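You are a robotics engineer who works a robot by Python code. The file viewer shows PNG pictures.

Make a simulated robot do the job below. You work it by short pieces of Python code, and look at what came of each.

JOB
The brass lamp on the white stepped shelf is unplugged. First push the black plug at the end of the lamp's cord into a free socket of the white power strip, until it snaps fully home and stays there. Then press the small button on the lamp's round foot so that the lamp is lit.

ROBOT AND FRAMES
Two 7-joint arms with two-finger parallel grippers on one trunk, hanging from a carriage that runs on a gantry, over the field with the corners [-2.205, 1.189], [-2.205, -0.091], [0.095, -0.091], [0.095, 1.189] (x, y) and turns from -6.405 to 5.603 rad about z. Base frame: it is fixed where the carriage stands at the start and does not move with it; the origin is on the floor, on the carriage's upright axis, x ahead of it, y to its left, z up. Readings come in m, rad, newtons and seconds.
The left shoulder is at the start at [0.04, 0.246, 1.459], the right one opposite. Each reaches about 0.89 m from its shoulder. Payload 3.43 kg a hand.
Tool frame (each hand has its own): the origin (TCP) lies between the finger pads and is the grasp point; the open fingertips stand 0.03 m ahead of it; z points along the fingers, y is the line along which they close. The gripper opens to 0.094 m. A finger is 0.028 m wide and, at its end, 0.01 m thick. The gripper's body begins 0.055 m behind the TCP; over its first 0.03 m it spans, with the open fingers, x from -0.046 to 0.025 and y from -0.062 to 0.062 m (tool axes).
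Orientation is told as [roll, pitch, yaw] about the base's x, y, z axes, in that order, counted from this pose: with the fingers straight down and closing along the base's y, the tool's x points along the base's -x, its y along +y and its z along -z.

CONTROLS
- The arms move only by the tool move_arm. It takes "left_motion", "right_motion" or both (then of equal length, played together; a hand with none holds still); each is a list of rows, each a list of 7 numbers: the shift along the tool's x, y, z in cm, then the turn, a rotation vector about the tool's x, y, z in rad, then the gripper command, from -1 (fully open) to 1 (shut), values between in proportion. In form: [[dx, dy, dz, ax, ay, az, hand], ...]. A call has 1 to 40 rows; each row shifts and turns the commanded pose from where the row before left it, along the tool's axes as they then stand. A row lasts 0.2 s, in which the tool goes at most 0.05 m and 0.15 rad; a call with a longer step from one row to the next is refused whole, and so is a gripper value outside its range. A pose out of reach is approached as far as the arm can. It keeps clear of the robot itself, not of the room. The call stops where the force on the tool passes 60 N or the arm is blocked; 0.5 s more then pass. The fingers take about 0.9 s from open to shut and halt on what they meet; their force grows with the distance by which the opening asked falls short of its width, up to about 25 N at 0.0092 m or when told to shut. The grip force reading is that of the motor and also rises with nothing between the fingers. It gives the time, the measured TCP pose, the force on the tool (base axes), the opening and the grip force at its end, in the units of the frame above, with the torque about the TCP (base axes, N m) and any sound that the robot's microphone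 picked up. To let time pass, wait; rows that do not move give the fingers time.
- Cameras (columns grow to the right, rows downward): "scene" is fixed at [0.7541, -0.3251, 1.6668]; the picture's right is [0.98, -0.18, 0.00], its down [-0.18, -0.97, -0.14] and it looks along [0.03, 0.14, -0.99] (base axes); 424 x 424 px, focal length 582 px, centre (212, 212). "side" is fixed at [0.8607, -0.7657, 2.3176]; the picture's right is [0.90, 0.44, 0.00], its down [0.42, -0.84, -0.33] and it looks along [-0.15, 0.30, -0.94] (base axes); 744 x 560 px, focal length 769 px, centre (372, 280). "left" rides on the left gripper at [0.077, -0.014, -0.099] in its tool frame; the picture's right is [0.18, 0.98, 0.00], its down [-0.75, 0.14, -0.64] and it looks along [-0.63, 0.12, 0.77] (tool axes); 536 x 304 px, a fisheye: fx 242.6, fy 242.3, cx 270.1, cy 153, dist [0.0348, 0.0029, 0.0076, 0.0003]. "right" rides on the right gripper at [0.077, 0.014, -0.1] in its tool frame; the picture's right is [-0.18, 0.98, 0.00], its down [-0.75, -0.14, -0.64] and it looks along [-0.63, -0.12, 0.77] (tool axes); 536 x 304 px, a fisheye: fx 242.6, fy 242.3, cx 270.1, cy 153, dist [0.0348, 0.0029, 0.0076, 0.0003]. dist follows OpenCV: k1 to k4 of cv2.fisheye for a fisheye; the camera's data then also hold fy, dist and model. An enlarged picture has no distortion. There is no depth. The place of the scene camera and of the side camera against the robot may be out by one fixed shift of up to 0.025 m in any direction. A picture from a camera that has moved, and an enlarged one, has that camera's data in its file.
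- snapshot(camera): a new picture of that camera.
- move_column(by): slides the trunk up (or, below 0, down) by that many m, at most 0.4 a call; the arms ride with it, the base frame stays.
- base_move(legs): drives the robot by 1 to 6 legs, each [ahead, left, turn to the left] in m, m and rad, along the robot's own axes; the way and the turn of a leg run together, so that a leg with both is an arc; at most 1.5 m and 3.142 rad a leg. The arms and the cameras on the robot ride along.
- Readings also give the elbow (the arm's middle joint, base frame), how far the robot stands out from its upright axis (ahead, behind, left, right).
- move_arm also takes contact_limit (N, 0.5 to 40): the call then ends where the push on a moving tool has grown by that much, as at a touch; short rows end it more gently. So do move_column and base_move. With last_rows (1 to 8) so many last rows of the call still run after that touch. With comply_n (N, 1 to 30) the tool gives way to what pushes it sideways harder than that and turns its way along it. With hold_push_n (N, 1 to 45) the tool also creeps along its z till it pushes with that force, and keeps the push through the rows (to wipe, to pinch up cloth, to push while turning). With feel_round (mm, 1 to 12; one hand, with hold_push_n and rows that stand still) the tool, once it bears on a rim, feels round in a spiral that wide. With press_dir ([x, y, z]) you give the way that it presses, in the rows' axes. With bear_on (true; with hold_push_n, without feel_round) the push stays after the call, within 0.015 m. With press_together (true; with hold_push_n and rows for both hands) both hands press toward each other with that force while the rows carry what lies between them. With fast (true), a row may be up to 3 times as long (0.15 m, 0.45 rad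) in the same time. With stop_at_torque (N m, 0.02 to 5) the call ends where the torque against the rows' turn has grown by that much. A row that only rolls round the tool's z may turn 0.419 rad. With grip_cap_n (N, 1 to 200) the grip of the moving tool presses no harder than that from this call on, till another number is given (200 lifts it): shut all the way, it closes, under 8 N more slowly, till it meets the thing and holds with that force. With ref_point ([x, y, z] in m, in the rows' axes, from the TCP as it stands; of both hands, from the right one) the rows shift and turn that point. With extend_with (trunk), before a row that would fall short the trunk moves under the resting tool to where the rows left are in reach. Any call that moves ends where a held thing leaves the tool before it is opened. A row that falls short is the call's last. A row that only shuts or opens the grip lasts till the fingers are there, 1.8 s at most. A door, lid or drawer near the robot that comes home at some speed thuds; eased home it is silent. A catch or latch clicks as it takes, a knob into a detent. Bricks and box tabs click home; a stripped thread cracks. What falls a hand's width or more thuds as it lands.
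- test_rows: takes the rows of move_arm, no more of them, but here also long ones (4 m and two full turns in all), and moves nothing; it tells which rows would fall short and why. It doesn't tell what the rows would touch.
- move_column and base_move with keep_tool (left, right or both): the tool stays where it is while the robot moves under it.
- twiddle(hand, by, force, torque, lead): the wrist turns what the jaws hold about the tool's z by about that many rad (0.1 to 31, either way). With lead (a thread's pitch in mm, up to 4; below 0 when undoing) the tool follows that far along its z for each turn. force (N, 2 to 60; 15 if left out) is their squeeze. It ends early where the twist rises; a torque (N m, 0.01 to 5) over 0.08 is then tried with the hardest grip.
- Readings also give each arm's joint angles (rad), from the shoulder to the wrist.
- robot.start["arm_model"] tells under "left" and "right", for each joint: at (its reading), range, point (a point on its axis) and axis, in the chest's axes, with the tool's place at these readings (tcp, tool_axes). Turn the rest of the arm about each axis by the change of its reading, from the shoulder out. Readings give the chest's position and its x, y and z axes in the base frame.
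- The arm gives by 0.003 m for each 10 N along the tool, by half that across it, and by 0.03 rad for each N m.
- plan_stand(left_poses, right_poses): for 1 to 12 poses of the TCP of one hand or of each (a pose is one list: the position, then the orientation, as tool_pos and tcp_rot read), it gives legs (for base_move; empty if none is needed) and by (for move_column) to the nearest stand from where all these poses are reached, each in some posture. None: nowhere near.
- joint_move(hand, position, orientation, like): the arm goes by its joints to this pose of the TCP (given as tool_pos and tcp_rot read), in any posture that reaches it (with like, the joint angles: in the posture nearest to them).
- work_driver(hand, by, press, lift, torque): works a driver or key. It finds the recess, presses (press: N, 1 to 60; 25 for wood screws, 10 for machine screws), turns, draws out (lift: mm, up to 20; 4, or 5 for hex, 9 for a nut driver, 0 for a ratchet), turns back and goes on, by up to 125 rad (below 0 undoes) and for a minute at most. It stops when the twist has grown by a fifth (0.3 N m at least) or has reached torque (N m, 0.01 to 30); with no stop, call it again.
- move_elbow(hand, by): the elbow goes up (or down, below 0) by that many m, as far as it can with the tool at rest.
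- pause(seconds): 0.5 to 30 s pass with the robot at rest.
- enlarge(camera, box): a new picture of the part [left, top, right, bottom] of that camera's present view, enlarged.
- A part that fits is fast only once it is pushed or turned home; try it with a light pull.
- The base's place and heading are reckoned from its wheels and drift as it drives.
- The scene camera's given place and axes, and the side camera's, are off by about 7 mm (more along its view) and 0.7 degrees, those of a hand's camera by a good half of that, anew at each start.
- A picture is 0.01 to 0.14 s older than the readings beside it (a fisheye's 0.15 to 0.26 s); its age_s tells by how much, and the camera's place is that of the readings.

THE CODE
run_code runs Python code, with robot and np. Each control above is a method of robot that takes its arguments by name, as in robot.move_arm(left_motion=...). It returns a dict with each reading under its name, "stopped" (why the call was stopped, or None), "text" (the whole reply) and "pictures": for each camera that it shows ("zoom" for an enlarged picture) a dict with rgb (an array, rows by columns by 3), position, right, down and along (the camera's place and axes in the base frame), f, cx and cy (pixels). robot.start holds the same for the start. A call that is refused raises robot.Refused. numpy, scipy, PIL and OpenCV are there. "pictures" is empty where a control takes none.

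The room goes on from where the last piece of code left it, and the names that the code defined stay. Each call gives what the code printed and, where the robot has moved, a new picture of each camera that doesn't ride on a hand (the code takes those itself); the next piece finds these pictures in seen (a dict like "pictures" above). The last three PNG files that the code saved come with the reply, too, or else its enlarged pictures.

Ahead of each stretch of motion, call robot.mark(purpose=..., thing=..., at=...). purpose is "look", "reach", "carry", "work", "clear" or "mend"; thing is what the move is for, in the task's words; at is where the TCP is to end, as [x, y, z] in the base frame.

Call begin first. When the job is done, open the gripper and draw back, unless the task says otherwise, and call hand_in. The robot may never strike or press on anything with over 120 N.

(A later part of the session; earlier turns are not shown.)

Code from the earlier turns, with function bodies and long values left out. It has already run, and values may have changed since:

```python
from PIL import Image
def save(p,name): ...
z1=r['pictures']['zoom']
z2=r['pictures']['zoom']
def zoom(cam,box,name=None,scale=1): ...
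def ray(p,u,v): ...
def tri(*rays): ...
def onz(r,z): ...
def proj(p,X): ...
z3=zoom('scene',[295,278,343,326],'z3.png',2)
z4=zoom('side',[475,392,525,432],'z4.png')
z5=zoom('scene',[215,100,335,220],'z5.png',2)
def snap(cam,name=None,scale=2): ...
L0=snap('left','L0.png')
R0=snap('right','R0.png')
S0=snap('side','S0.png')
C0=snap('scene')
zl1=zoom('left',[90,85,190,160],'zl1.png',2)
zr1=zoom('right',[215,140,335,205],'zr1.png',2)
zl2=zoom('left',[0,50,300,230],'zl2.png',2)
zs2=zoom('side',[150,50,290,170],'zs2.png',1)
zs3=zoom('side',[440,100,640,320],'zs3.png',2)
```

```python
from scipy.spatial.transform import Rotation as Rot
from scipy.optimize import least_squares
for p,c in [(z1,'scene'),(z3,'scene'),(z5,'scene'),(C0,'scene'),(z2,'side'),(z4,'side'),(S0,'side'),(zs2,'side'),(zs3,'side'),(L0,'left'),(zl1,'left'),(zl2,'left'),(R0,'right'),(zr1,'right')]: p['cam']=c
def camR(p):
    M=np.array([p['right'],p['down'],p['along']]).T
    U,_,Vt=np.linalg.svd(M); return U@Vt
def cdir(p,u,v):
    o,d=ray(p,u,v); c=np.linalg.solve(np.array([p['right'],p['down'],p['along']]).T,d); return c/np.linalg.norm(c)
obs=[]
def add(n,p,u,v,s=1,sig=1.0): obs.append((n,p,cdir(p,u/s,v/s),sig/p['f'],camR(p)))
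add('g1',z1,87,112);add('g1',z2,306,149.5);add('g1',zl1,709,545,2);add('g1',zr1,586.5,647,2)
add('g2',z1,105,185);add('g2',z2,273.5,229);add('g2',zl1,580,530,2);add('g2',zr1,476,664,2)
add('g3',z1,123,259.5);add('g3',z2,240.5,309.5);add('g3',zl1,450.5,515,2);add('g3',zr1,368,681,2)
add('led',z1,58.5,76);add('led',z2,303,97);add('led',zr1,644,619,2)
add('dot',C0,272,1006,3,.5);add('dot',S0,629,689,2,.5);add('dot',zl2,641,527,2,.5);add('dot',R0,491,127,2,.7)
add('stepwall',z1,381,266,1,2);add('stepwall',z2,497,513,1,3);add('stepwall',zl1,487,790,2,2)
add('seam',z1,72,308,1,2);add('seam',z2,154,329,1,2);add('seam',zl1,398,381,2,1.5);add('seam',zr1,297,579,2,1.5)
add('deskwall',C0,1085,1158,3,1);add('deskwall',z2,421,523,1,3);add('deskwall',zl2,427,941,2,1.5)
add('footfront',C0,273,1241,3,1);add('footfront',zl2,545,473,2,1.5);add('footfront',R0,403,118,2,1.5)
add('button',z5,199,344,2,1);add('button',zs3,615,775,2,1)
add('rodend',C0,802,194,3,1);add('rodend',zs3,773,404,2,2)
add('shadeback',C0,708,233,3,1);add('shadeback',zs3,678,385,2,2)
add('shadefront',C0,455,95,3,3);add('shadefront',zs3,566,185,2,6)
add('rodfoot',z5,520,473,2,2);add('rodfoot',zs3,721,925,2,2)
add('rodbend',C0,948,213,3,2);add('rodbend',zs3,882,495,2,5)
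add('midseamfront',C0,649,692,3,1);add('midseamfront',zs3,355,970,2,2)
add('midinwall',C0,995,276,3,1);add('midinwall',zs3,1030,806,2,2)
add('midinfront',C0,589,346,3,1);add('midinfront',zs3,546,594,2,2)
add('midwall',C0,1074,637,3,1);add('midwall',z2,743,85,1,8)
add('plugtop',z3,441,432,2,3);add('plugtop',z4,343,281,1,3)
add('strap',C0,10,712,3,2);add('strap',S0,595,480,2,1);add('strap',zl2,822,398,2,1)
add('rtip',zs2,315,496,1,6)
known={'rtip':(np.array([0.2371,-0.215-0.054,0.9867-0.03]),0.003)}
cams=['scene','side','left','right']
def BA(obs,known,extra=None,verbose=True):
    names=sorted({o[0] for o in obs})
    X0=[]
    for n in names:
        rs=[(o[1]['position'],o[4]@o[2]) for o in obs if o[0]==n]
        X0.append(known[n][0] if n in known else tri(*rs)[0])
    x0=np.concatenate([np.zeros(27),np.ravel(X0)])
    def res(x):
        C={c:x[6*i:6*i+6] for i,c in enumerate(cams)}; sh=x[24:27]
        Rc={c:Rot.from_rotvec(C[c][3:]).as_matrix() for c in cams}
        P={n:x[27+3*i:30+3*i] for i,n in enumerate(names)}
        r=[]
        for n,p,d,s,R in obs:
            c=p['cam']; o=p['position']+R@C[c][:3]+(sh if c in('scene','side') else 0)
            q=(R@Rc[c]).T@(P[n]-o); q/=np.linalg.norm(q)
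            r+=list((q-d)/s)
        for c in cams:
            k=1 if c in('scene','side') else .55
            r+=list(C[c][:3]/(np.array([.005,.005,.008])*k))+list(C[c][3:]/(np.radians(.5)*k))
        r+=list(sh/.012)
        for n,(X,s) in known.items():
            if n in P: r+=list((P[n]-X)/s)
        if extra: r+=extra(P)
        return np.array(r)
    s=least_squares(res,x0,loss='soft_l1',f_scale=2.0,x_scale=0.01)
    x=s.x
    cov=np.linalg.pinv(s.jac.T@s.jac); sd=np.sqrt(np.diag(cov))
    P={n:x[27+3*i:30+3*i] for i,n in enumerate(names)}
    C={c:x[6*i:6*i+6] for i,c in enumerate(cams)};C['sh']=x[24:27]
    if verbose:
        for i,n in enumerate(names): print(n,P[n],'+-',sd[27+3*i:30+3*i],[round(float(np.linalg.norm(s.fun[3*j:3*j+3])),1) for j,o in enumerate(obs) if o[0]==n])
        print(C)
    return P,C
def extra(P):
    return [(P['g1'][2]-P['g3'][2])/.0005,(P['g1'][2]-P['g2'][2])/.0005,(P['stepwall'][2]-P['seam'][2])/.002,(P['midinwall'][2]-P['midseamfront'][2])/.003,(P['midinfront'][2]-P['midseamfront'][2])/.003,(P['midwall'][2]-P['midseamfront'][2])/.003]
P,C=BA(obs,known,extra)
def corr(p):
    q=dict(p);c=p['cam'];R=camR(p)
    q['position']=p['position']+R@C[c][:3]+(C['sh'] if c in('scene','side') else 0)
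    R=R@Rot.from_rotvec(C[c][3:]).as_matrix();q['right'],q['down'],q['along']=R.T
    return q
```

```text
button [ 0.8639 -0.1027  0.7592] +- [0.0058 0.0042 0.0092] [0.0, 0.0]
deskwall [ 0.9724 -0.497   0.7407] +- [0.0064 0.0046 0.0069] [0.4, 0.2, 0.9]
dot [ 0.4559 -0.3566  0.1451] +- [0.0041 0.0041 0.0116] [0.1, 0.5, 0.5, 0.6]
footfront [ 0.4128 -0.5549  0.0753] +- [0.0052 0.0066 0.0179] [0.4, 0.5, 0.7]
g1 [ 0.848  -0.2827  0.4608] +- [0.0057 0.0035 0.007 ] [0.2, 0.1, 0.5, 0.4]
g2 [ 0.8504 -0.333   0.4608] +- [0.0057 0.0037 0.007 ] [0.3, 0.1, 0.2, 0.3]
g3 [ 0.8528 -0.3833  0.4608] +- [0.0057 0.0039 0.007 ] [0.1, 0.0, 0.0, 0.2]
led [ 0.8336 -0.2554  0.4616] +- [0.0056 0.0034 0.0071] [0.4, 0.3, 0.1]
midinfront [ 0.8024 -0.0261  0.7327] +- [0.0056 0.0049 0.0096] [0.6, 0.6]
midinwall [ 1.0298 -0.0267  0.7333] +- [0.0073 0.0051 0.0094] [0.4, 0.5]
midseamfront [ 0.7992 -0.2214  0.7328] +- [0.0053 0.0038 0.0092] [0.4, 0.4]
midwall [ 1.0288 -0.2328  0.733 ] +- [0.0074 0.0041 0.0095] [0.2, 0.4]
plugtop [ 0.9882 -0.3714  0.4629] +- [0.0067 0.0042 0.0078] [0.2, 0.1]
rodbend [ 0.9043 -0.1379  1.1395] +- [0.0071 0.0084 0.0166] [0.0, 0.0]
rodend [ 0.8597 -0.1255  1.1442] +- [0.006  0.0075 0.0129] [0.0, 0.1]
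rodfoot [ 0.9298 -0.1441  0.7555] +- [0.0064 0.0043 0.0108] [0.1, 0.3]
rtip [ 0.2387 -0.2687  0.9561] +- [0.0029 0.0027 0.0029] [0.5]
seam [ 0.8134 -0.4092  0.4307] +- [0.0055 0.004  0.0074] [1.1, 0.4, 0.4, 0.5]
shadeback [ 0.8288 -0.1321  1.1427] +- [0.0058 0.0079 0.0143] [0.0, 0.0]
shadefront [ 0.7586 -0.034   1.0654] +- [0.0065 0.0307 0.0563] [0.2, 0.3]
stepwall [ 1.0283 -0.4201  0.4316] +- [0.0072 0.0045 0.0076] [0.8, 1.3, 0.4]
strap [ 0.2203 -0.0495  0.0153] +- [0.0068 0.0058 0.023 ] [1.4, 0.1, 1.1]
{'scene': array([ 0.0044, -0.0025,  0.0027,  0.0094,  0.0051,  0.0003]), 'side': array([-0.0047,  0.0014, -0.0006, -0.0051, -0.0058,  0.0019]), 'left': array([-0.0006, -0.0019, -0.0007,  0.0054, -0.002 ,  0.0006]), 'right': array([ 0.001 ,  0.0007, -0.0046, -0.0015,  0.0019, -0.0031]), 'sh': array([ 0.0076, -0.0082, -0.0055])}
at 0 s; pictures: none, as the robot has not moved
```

```python
cz1,cz2,cz3,cz4,czl1,czl2,cS0,cC0,cL0,cR0=[corr(p) for p in (z1,z2,z3,z4,zl1,zl2,S0,C0,L0,R0)]
print('wall outlet',tri(ray(cz1,391,388),ray(czl1,398/2,638/2)))
print('plate corner',tri(ray(cz1,402,350),ray(czl1,437/2,697/2)))
print('other plug',tri(ray(cz1,155,335),ray(cz2,223,383),ray(czl1,276/2,553/2)))
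print('lamp plug',tri(ray(cz3,441/2,432/2),ray(cz4,343,281),ray(czl1,546/2,783/2)))
print('desk front corner',onz(ray(cS0,246,323),0.74))
print('bin rim',tri(ray(cS0,930/2,285/2),ray(cL0,690/2,130/2),ray(cR0,850/2,178/2)))
for uv in [(755,215),(820,102),(975,150),(920,290)]: print(' bin',onz(ray(cS0,uv[0]/2,uv[1]/2),0.33))
print('dresser top corner',tri(ray(cL0,985/2,210/2),ray(cR0,1071/2,175/2)), 'dresser foot',onz(ray(cL0,838/2,103/2),0),onz(ray(cR0,966/2,118/2),0))
cs=[onz(ray(cz3,u/2,v/2),0.459) for u,v in [(381,308),(540,337),(501,559),(344,528)]]
print(np.array(cs)); 
for a,b in[(3,0),(2,1),(0,1),(3,2)]:
    d=cs[b]-cs[a];print(np.linalg.norm(d),np.degrees(np.arctan2(d[1],d[0])))
AM=robot.start['arm_model']
def fk(hand,q):
    m=AM[hand];R=np.eye(3);t=np.zeros(3);pts=[]
    for i in range(7):
        p=np.array(m['point'][i]);a=np.array(m['axis'][i]);a=a/np.linalg.norm(a)
        pts.append(R@p+t)
        Ri=Rot.from_rotvec(a*(q[i]-m['at'][i])).as_matrix()
        t=R@(p-Ri@p)+t;R=R@Ri
    return R@np.array(m['tcp'])+t,R@np.array(m['tool_axes']).T,np.array(pts)
R_0=np.diag([-1.,1,-1])
def Rtool(rpy): return Rot.from_euler('xyz',rpy).as_matrix()@R_0
def ik(hand,pos,R,chest,head,q0):
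    Rc=Rot.from_euler('z',head).as_matrix();p=Rc.T@(pos-chest);Rt=Rc.T@R
    lo,hi=np.array(AM[hand]['range']).T
    def f(q):
        a,b,_=fk(hand,q);return np.r_[(a-p)*10,Rot.from_matrix(b@Rt.T).as_rotvec()*2,0.02*(q-q0)]
    s=least_squares(f,np.clip(q0,lo+.01,hi-.01),bounds=(lo,hi))
    a,b,pts=fk(hand,s.x)
    return s.x,np.linalg.norm(s.fun[:6]),pts@Rc.T+chest
print(Rtool([0,-0.5,0])[:,2])
q0=np.array(AM['right']['at'])
poses=[([0.98,-0.368,0.465],[0,-0.55,-0.37]),([0.852,-0.333,0.50],[0,-0.55,0.047]),([0.85,-0.11,0.79],[0,-0.6,0.3])]
print(robot.plan_stand(right_poses=[list(a)+list(b) for a,b in poses])['text'])
for head in (0.5,0.7,0.9,1.1):
  for zc in (0.87,0.95):
    print(head,zc)
    for a,b in poses:
        q,e,pts=ik('right',np.array(a),Rtool(b),np.array([0.09,-0.088,zc]),head,q0)
        print('   ',q.round(2),round(e,3),'sh',pts[1].round(2),'el',pts[3].round(2),'wr',pts[5].round(2))
```

```text
wall outlet (array([ 1.0387, -0.5193,  0.3176]), [0.002362474823978584, 0.0023624748239787644])
plate corner (array([ 1.0475, -0.4889,  0.3479]), [0.0004728224224489942, 0.00047282242244887907])
other plug (array([ 0.8609, -0.4325,  0.4938]), [0.0006457687701977123, 0.0010163099350056096, 0.0012315966985935328])
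lamp plug (array([ 0.988 , -0.3715,  0.4649]), [0.00030240469118957014, 0.00028373460232163187, 0.00011339410771182296])
desk front corner [ 0.4153 -0.4954  0.74  ]
bin rim (array([0.6001, 0.3558, 0.2918]), [0.004247269590273247, 0.0072731491772455425, 0.00812360169666352])
 bin [0.3209 0.3286 0.33  ]
 bin [0.3223 0.5494 0.33  ]
 bin [0.568 0.575 0.33 ]
 bin [0.5913 0.322  0.33  ]
dresser top corner (array([0.5239, 0.8613, 0.4797]), [0.046889142657962755, 0.046889142657962464]) dresser foot [0.4981 0.8388 0.    ] [0.5944 0.9291 0.    ]
[[ 0.9852 -0.3563  0.459 ]
 [ 1.0026 -0.3629  0.459 ]
 [ 0.9928 -0.3868  0.459 ]
 [ 0.9757 -0.3801  0.459 ]]
0.02556959913472335 68.33074612366582
0.02583155561007158 67.77741647523266
0.01858856514383853 -20.75608620977967
0.018336776269641336 -21.558341421431802
[ 0.4794  0.     -0.8776]
legs: [[0.0954, -0.0878, 0.0], [0.0, 0.0, 1.047]]
by: -0.6
0.5 0.87
    [ 0.84  0.45  0.27  0.54  0.19 -0.94  0.18] 0.002 sh [ 0.24 -0.28  0.87] el [ 0.53 -0.3   0.69] wr [ 0.89 -0.33  0.63]
    [ 0.44  0.1   0.65  1.5   0.34 -1.36 -0.58] 0.001 sh [ 0.24 -0.28  0.87] el [ 0.41 -0.25  0.58] wr [ 0.75 -0.34  0.66]
    [ 0.91  0.34 -0.17  1.55  0.79 -1.94 -0.52] 0.0 sh [ 0.24 -0.28  0.87] el [ 0.53 -0.25  0.7 ] wr [ 0.75 -0.14  0.95]
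0.5 0.95
    [ 0.92  0.5   0.07  0.18  0.01 -0.64  0.48] 0.174 sh [ 0.24 -0.28  0.95] el [ 0.54 -0.31  0.79] wr [ 0.87 -0.33  0.63]
    [ 0.38  0.1   0.7   1.34  0.06 -1.16 -0.35] 0.001 sh [ 0.24 -0.28  0.95] el [ 0.4  -0.26  0.65] wr [ 0.75 -0.34  0.66]
    [ 0.75  0.25 -0.09  1.58  0.79 -1.79 -0.57] 0.0 sh [ 0.24 -0.28  0.95] el [ 0.5  -0.24  0.73] wr [ 0.75 -0.14  0.95]
0.7 0.87
    [ 0.56  0.52  0.63  0.86  0.25 -1.07  0.03] 0.001 sh [ 0.28 -0.25  0.87] el [ 0.53 -0.28  0.64] wr [ 0.89 -0.33  0.63]
    [ 0.38  0.13  0.93  1.62  0.41 -1.41 -0.75] 0.001 sh [ 0.28 -0.25  0.87] el [ 0.43 -0.21  0.57] wr [ 0.75 -0.34  0.66]
    [ 0.72  0.44  0.18  1.78  0.43 -2.01 -0.31] 0.002 sh [ 0.28 -0.25  0.87] el [ 0.55 -0.22  0.66] wr [ 0.75 -0.14  0.95]
0.7 0.95
    [ 0.62  0.59  0.53  0.5   0.1  -0.8   0.23] 0.002 sh [ 0.28 -0.25  0.95] el [ 0.55 -0.29  0.74] wr [ 0.89 -0.33  0.63]
    [ 0.33  0.1   1.03  1.47  0.05 -1.22 -0.47] 0.001 sh [ 0.28 -0.25  0.95] el [ 0.41 -0.22  0.64] wr [ 0.75 -0.34  0.66]
    [ 0.58  0.5   0.04  1.75  0.95 -1.91 -0.64] 0.0 sh [ 0.28 -0.25  0.95] el [ 0.53 -0.25  0.72] wr [ 0.75 -0.14  0.95]
0.9 0.87
    [ 0.37  0.56  0.98  1.01  0.27 -1.12 -0.09] 0.001 sh [ 0.31 -0.21  0.87] el [ 0.54 -0.25  0.62] wr [ 0.89 -0.33  0.63]
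    [ 0.36  0.18  1.24  1.69  0.48 -1.45 -0.94] 0.001 sh [ 0.31 -0.21  0.87] el [ 0.46 -0.17  0.57] wr [ 0.75 -0.34  0.66]
    [ 0.61  0.4   0.63  1.94  0.02 -2.01 -0.17] 0.12 sh [ 0.31 -0.21  0.87] el [ 0.55 -0.15  0.63] wr [ 0.74 -0.14  0.94]
0.9 0.95
    [ 0.34  0.61  0.94  0.74  0.1  -0.89  0.12] 0.001 sh [ 0.31 -0.21  0.95] el [ 0.54 -0.26  0.71] wr [ 0.89 -0.33  0.63]
    [ 0.34  0.12  1.38  1.54  0.05 -1.26 -0.64] 0.001 sh [ 0.31 -0.21  0.95] el [ 0.44 -0.16  0.64] wr [ 0.75 -0.34  0.66]
    [ 0.32  0.66  0.32  1.88  1.04 -2.01 -0.69] 0.0 sh [ 0.31 -0.21  0.95] el [ 0.55 -0.26  0.71] wr [ 0.75 -0.14  0.95]
1.1 0.87
    [ 0.21  0.6   1.35  1.07  0.26 -1.13 -0.21] 0.001 sh [ 0.33 -0.16  0.87] el [ 0.55 -0.21  0.62] wr [ 0.89 -0.33  0.63]
    [ 0.33  0.27  1.55  1.7   0.52 -1.49 -1.11] 0.001 sh [ 0.33 -0.16  0.87] el [ 0.48 -0.13  0.57] wr [ 0.75 -0.34  0.66]
    [ 0.48  0.46  0.95  2.05  0.01 -2.01 -0.27] 0.229 sh [ 0.33 -0.16  0.87] el [ 0.55 -0.11  0.62] wr [ 0.74 -0.14  0.93]
1.1 0.95
    [ 0.13  0.63  1.33  0.81  0.06 -0.91  0.03] 0.001 sh [ 0.33 -0.16  0.95] el [ 0.55 -0.23  0.7 ] wr [ 0.89 -0.33  0.63]
    [ 0.36  0.22  1.72  1.56  0.08 -1.3  -0.84] 0.001 sh [ 0.33 -0.16  0.95] el [ 0.47 -0.11  0.64] wr [ 0.75 -0.34  0.66]
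    [ 0.14  0.57  0.8   2.01  0.74 -2.01 -0.63] 0.001 sh [ 0.33 -0.16  0.95] el [ 0.53 -0.2   0.68] wr [ 0.75 -0.14  0.95]
at 0 s; pictures: scene, side
```

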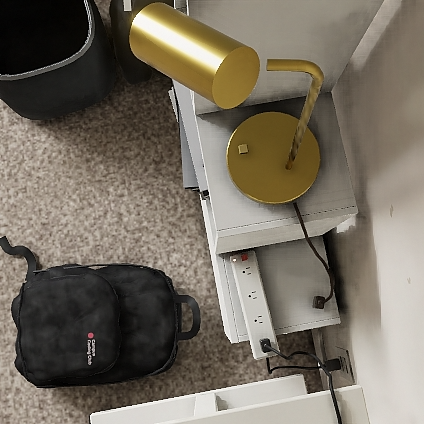

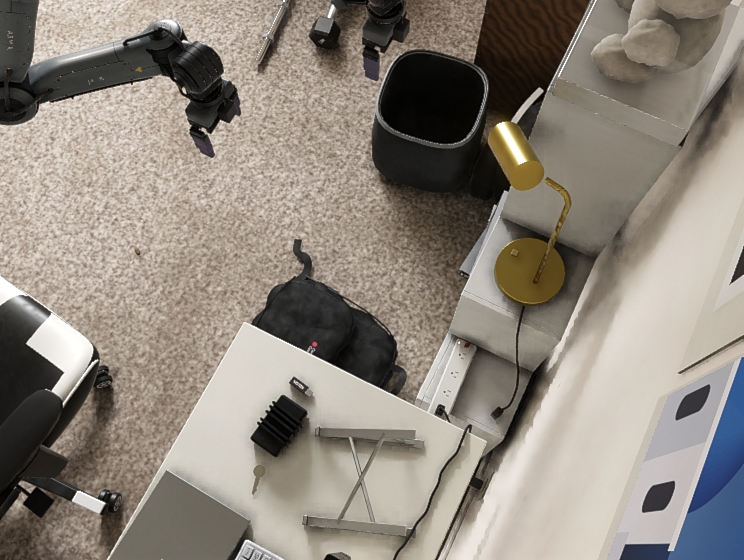

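```python
print('chair',onz(ray(cS0,100,360),0.45),onz(ray(cS0,0,277),0.45),onz(ray(cS0,55,392),0.68))
def brief(r):
    for k in ['stopped','t','right_tool_pos','right_tcp_rot','right_contact_force','right_wrist_torque','right_finger_gap','right_grasp_force','right_joint angles','right_elbow','left_tool_pos','robot x, y, heading','chest position']:
        print(k,r.get(k))
th=0.70;D=np.array([0.090,-0.086])
v=(th/2)/np.sin(th/2)*(Rot.from_euler('z',-th/2).as_matrix()[:2,:2]@D)
robot.mark(purpose='reach',thing='black plug',at=[0.978,-0.367,0.467])
r=robot.base_move(legs=[[float(v[0]),float(v[1]),th]]);print(r['text'])
if not r['stopped']:
    r=robot.move_column(by=-0.3);brief(r)
last=r
```

```text
chair [ 0.0544 -0.6869  0.45  ] [-0.297  -0.6169  0.45  ] [ 0.1063 -0.8001  0.68  ]
t: 2.4
left_tool_pos: [0.4018, 0.2528, 1.0235]
left_tcp_rot: [0.001, 0.001, 0.687]
left_contact_force: [0.2, -0.5, -0.1]
left_wrist_torque: [0.01, 0.0, 0.02]
left_finger_gap: 0.094
left_grasp_force: 0.0
left_joint angles: [0.204, -0.073, -0.426, 1.66, 0.061, -1.876, 0.374]
left_elbow: [0.0597, 0.1596, 1.1359]
right_tool_pos: [0.4076, -0.1031, 0.9865]
right_tcp_rot: [0.0, 0.001, 0.688]
right_contact_force: [-0.3, -0.3, 0.4]
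right_wrist_torque: [0.04, -0.01, 0.02]
right_finger_gap: 0.0942
right_grasp_force: 0.1
right_joint angles: [-0.349, 0.51, -0.632, 2.26, 1.033, -1.768, -0.25]
right_elbow: [0.3078, -0.4181, 1.1633]
trunk travel left (down, up): [-0.612, 0.169]
robot x, y, heading: [0.0871, -0.0843, 0.687]
stands out: [0.509, 0.117, 0.308, 0.475]
chest position: [0.088, -0.0878, 1.4592]
chest axes: [[0.7731, 0.6342, 0.0], [-0.6342, 0.7731, 0.0001], [0.0001, -0.0001, 1.0]]
stopped None
t 6.7
right_tool_pos [0.4083, -0.1027, 0.6862]
right_tcp_rot [0.0, -0.001, 0.688]
right_contact_force [-0.9, 0.2, 0.2]
right_wrist_torque [0.02, 0.01, 0.0]
right_finger_gap 0.0942
right_grasp_force 0.1
right_joint angles [-0.349, 0.51, -0.632, 2.262, 1.031, -1.768, -0.248]
right_elbow [0.306, -0.4182, 0.8629]
left_tool_pos [0.402, 0.2531, 0.7242]
robot x, y, heading [0.0872, -0.0844, 0.687]
chest position [0.0886, -0.0866, 1.1594]
at 7 s; pictures: scene, side
```

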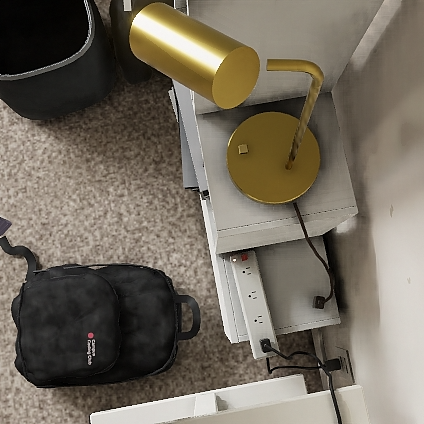

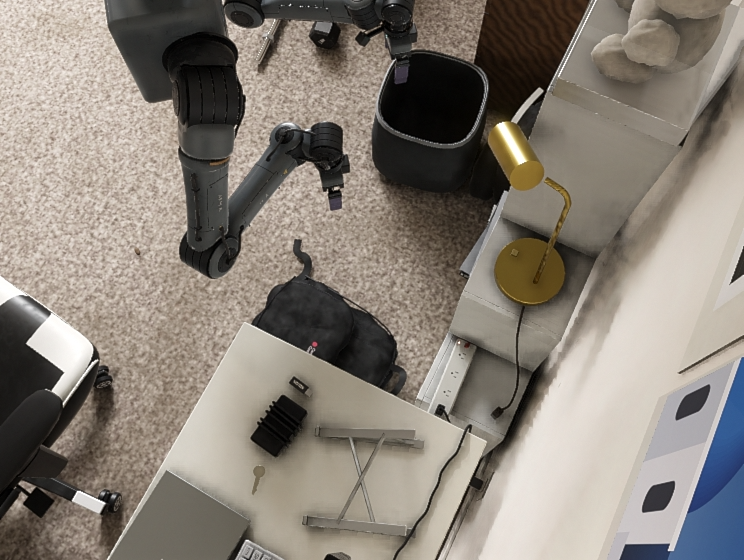

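```python
from scipy.spatial.transform import Slerp
def cur(r=None):
    r=r or last
    return np.array(r['right_tool_pos'],float),Rtool(r['right_tcp_rot'])
def gcmd(gap): return float(np.clip(1-2*gap/0.094,-1,1))
def rows_from(poses,grips,start=None):
    p,R=start or cur(); rows=[]
    for (p2,R2),g in zip(poses,grips):
        rows.append([float(x) for x in np.r_[R.T@(p2-p)*100,Rot.from_matrix(R.T@R2).as_rotvec(),g]]);p,R=p2,R2
    return rows
def path(p1,R1,g1,g0=None,via=(),step=0.035,astep=0.11,start=None,ease=True,nmin=2):
    p0,R0_=start or cur(); p1=np.array(p1,float)
    cp=[p0]+[np.array(v,float) for v in via]+[p1]
    def bez(t):
        c=list(cp)
        while len(c)>1: c=[(1-t)*a+t*b for a,b in zip(c,c[1:])]
        return c[0]
    ts=np.linspace(0,1,200);pts=np.array([bez(t) for t in ts]);L=np.r_[0,np.cumsum(np.linalg.norm(np.diff(pts,axis=0),axis=1))]
    ang=np.linalg.norm(Rot.from_matrix(R0_.T@R1).as_rotvec())
    n=max(nmin,int(np.ceil(max(L[-1]/step,ang/astep))))
    s=np.arange(1,n+1)/n
    if ease: s=0.5*s+0.5*(3*s**2-2*s**3)
    sl=Slerp([0,1],Rot.from_matrix([R0_,R1]))
    poses=[(bez(np.interp(u*L[-1],L,ts)) if L[-1]>1e-9 else p0,sl(min(u,1)).as_matrix()) for u in s]
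    g0=g1 if g0 is None else g0
    return rows_from(poses,[g0+(g1-g0)*u for u in s],(p0,R0_))
yawP=np.radians(-21.7);tilt=0.52
Rg=Rtool([0,-tilt,yawP])
rows=path([0.76,-0.33,0.68],Rg,gcmd(0.06),-1)
t=robot.test_rows(right_motion=rows);print(len(rows),t['text'],t.keys())
R1=snap('right','R1.png');L1=snap('left','L1.png')
```

```text
12 every row is in reach dict_keys(['stopped', 'text', 'every row is in reach', 'pictures'])
at 7 s; pictures: scene, side, R1.png, L1.png
```

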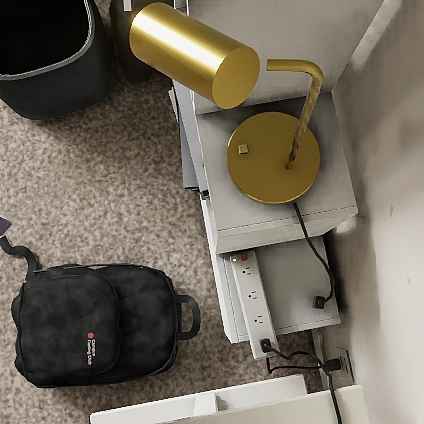

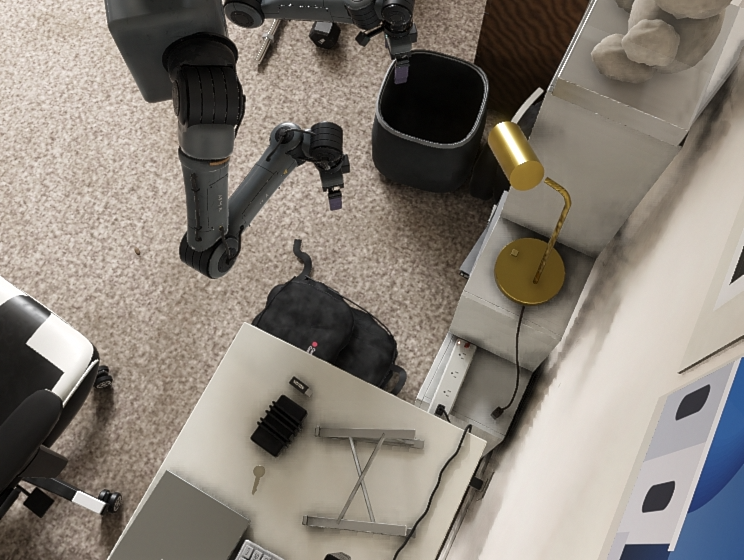

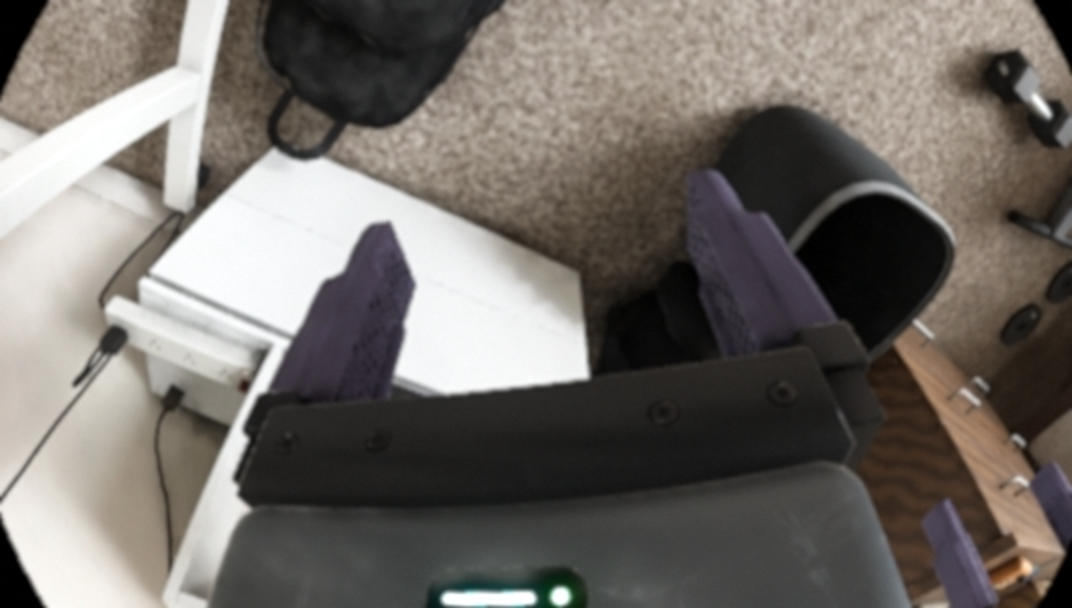

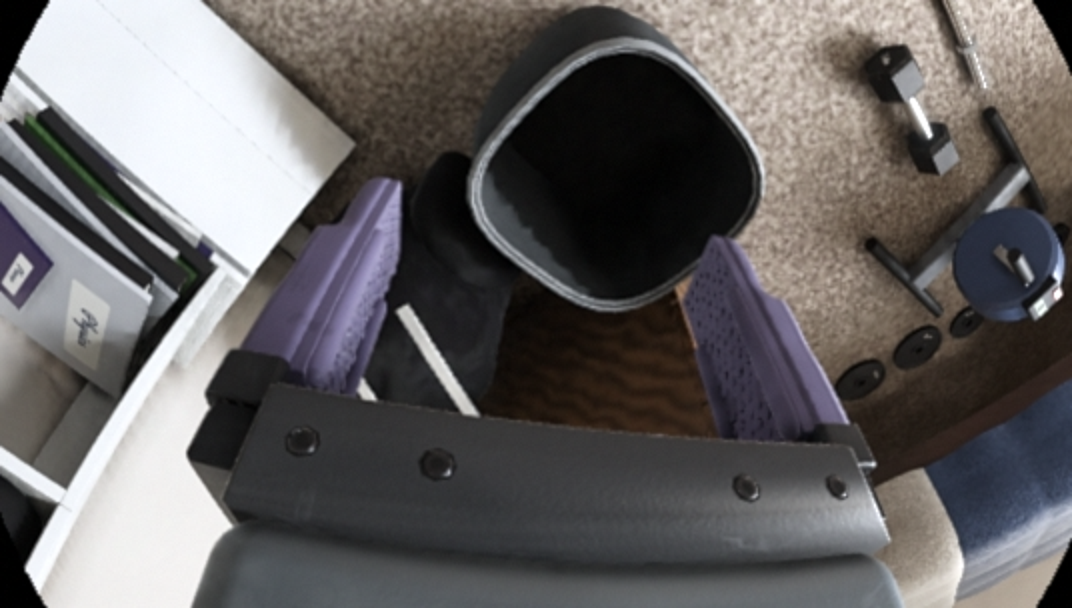

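```python
R1['cam']='right';L1['cam']='left'
zr2=zoom('right',[40,130,150,230]);zr2['cam']='right'
for z in (0.28,0.32,0.36):
    print(z,np.mean([onz(ray(corr(L1),u/2,v/2),z) for u,v in [(615,45),(472,190),(615,308),(760,180)]],0),np.mean([onz(ray(cS0,u/2,v/2),z) for u,v in [(757,225),(820,104),(972,150),(915,290)]],0))
rows=path([0.79,-0.33,0.82],Rg,gcmd(0.06),-1)
t=robot.test_rows(right_motion=rows);print(t['text'])
robot.mark(purpose='reach',thing='black plug',at=[0.79,-0.33,0.82])
last=robot.move_arm(right_motion=rows);brief(last)
R2=snap('right','R2.png');R2['cam']='right'
```

```text
0.28 [0.4468 0.4526 0.28  ] [0.4405 0.4688 0.28  ]
0.32 [0.4399 0.4335 0.32  ] [0.4489 0.4443 0.32  ]
0.36 [0.433  0.4143 0.36  ] [0.4572 0.4198 0.36  ]
every row is in reach
stopped None
t 9.9
right_tool_pos [0.7908, -0.329, 0.8223]
right_tcp_rot [-0.004, -0.52, -0.378]
right_contact_force [-0.7, 0.2, -0.1]
right_wrist_torque [0.01, 0.01, -0.02]
right_finger_gap 0.0599
right_grasp_force 0.1
right_joint angles [0.024, 0.419, 0.422, 1.822, 0.951, -1.63, -0.258]
right_elbow [0.3982, -0.346, 0.8538]
left_tool_pos [0.4022, 0.2532, 0.7239]
robot x, y, heading [0.0873, -0.0844, 0.687]
chest position [0.0888, -0.0866, 1.1592]
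at 10 s; pictures: scene, side, R2.png
```

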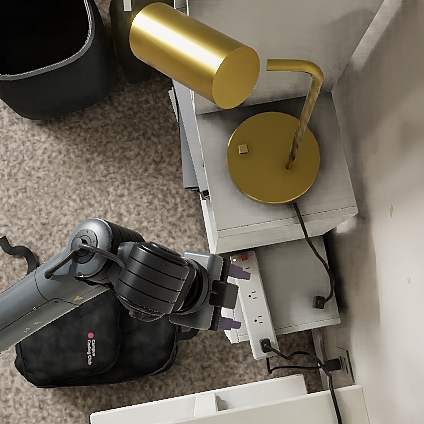

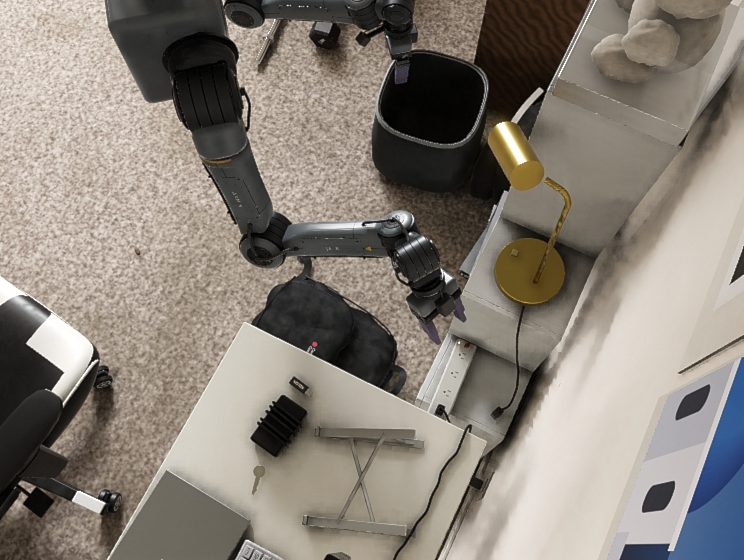

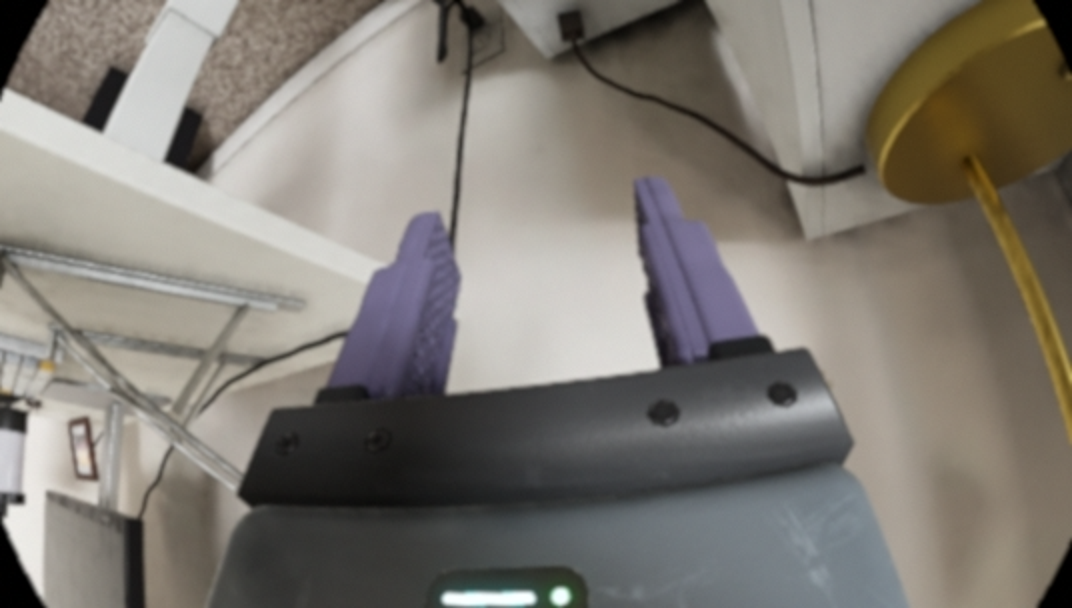

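```python
def Z(cam,box,name=None,scale=2):
    z=zoom(cam,box,name,scale);z['cam']=cam;z['tcp']=cur();return z
zr3=Z('right',[240,0,340,70],'zr3.png')
zr4=Z('right',[380,0,536,140],'zr4.png')
zc6=Z('scene',[195,250,285,340])
robot.mark(purpose='reach',thing='black plug',at=[0.79,-0.33,0.57])
last=robot.move_column(by=-0.25);brief(last)
R3=snap('right','R3.png');R3['cam']='right'
```

```text
stopped None
t 13.5
right_tool_pos [0.7902, -0.3288, 0.5738]
right_tcp_rot [-0.003, -0.518, -0.376]
right_contact_force [0.0, -0.7, 0.3]
right_wrist_torque [0.0, -0.01, 0.02]
right_finger_gap 0.0599
right_grasp_force 0.0
right_joint angles [0.028, 0.428, 0.41, 1.819, 0.997, -1.639, -0.293]
right_elbow [0.3974, -0.3477, 0.6066]
left_tool_pos [0.4034, 0.2531, 0.4747]
robot x, y, heading [0.0873, -0.0844, 0.687]
chest position [0.089, -0.0876, 0.9095]
at 13 s; pictures: scene, side, zr3.png, zr4.png, R3.png
```

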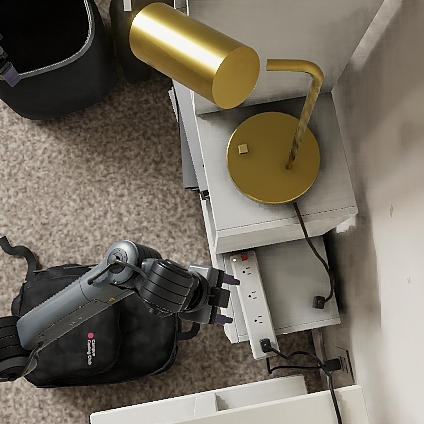

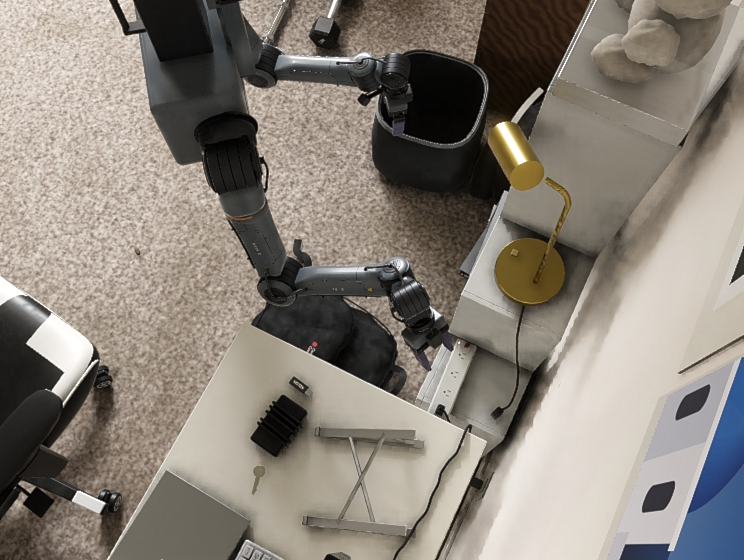

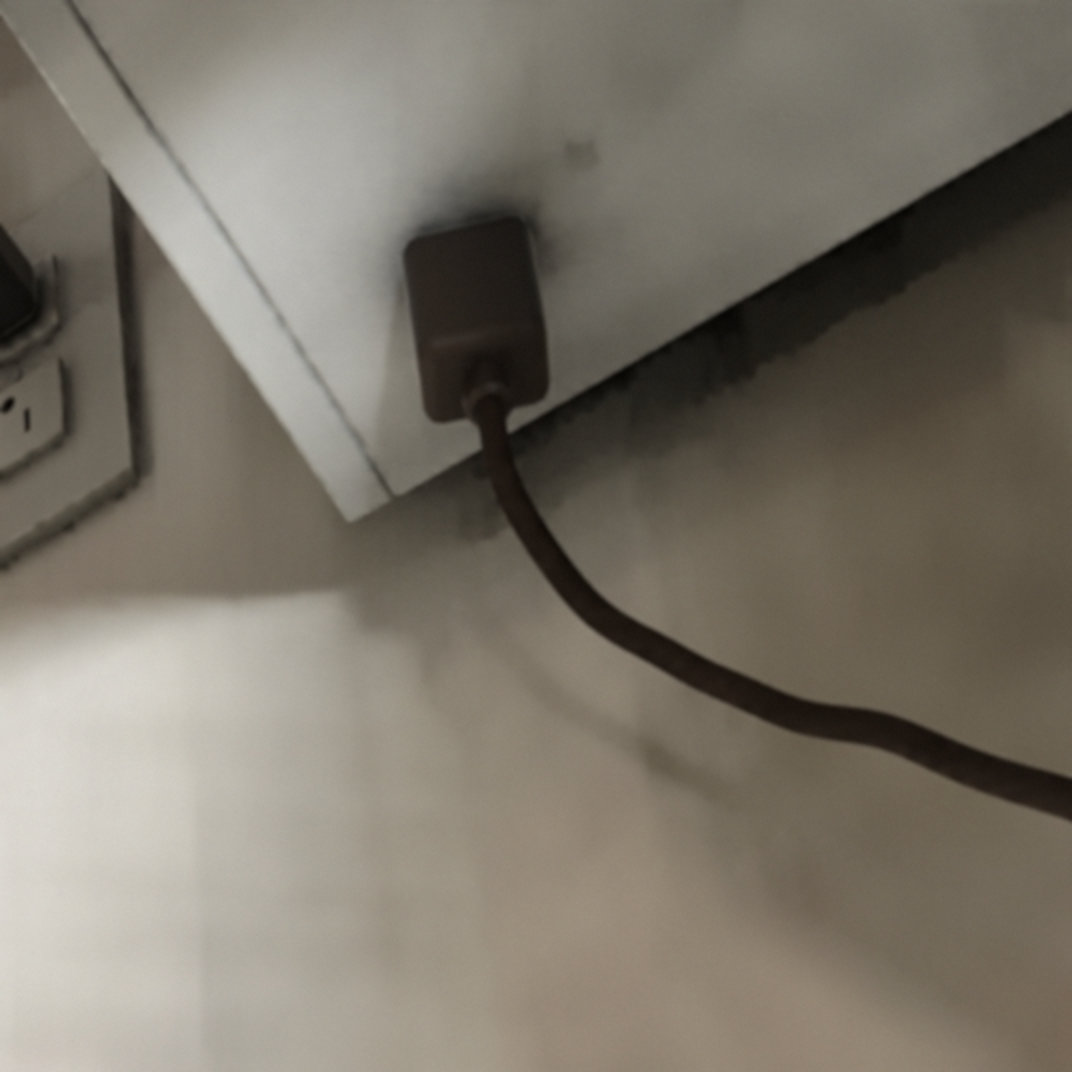

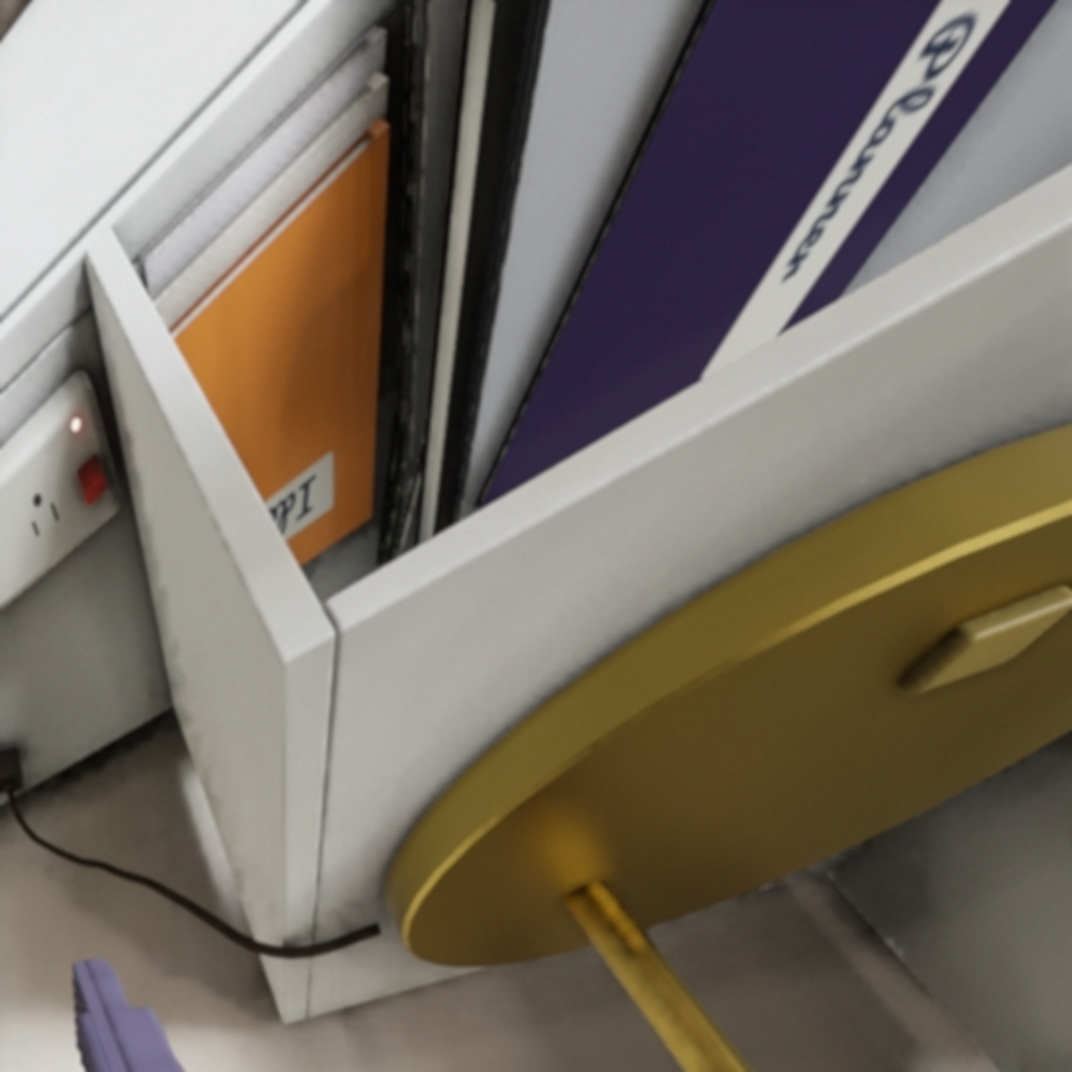

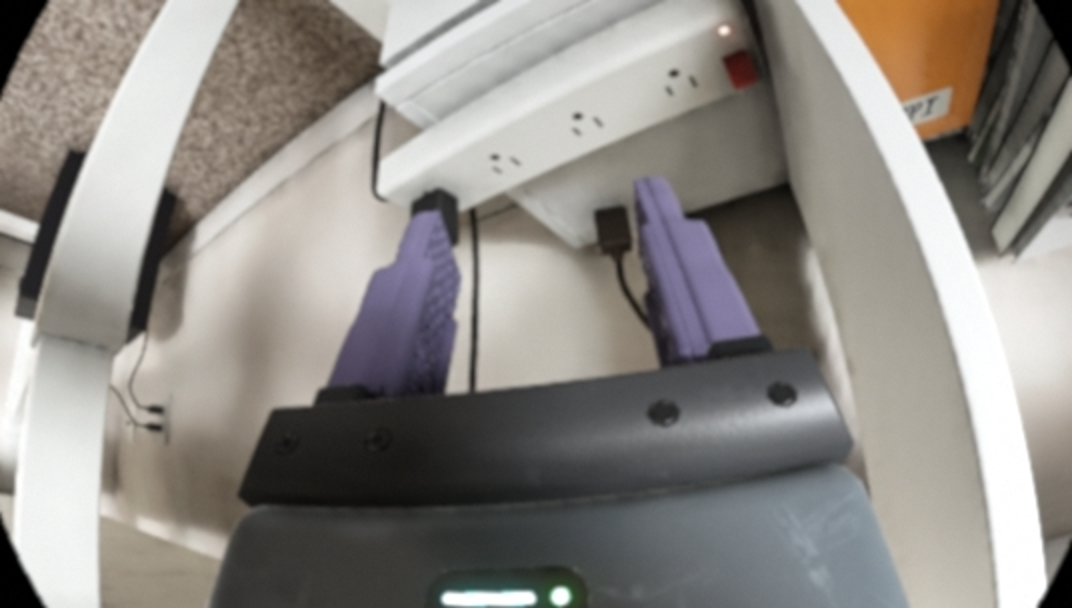

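```python
zr5=Z('right',[180,0,390,140],'zr5.png')
zr6=Z('right',[265,75,345,155],'zr6.png')
zc7=Z('scene',[195,255,285,345],'zc7.png')
```

```text
at 13 s; pictures: zr5.png, zr6.png, zc7.png
```

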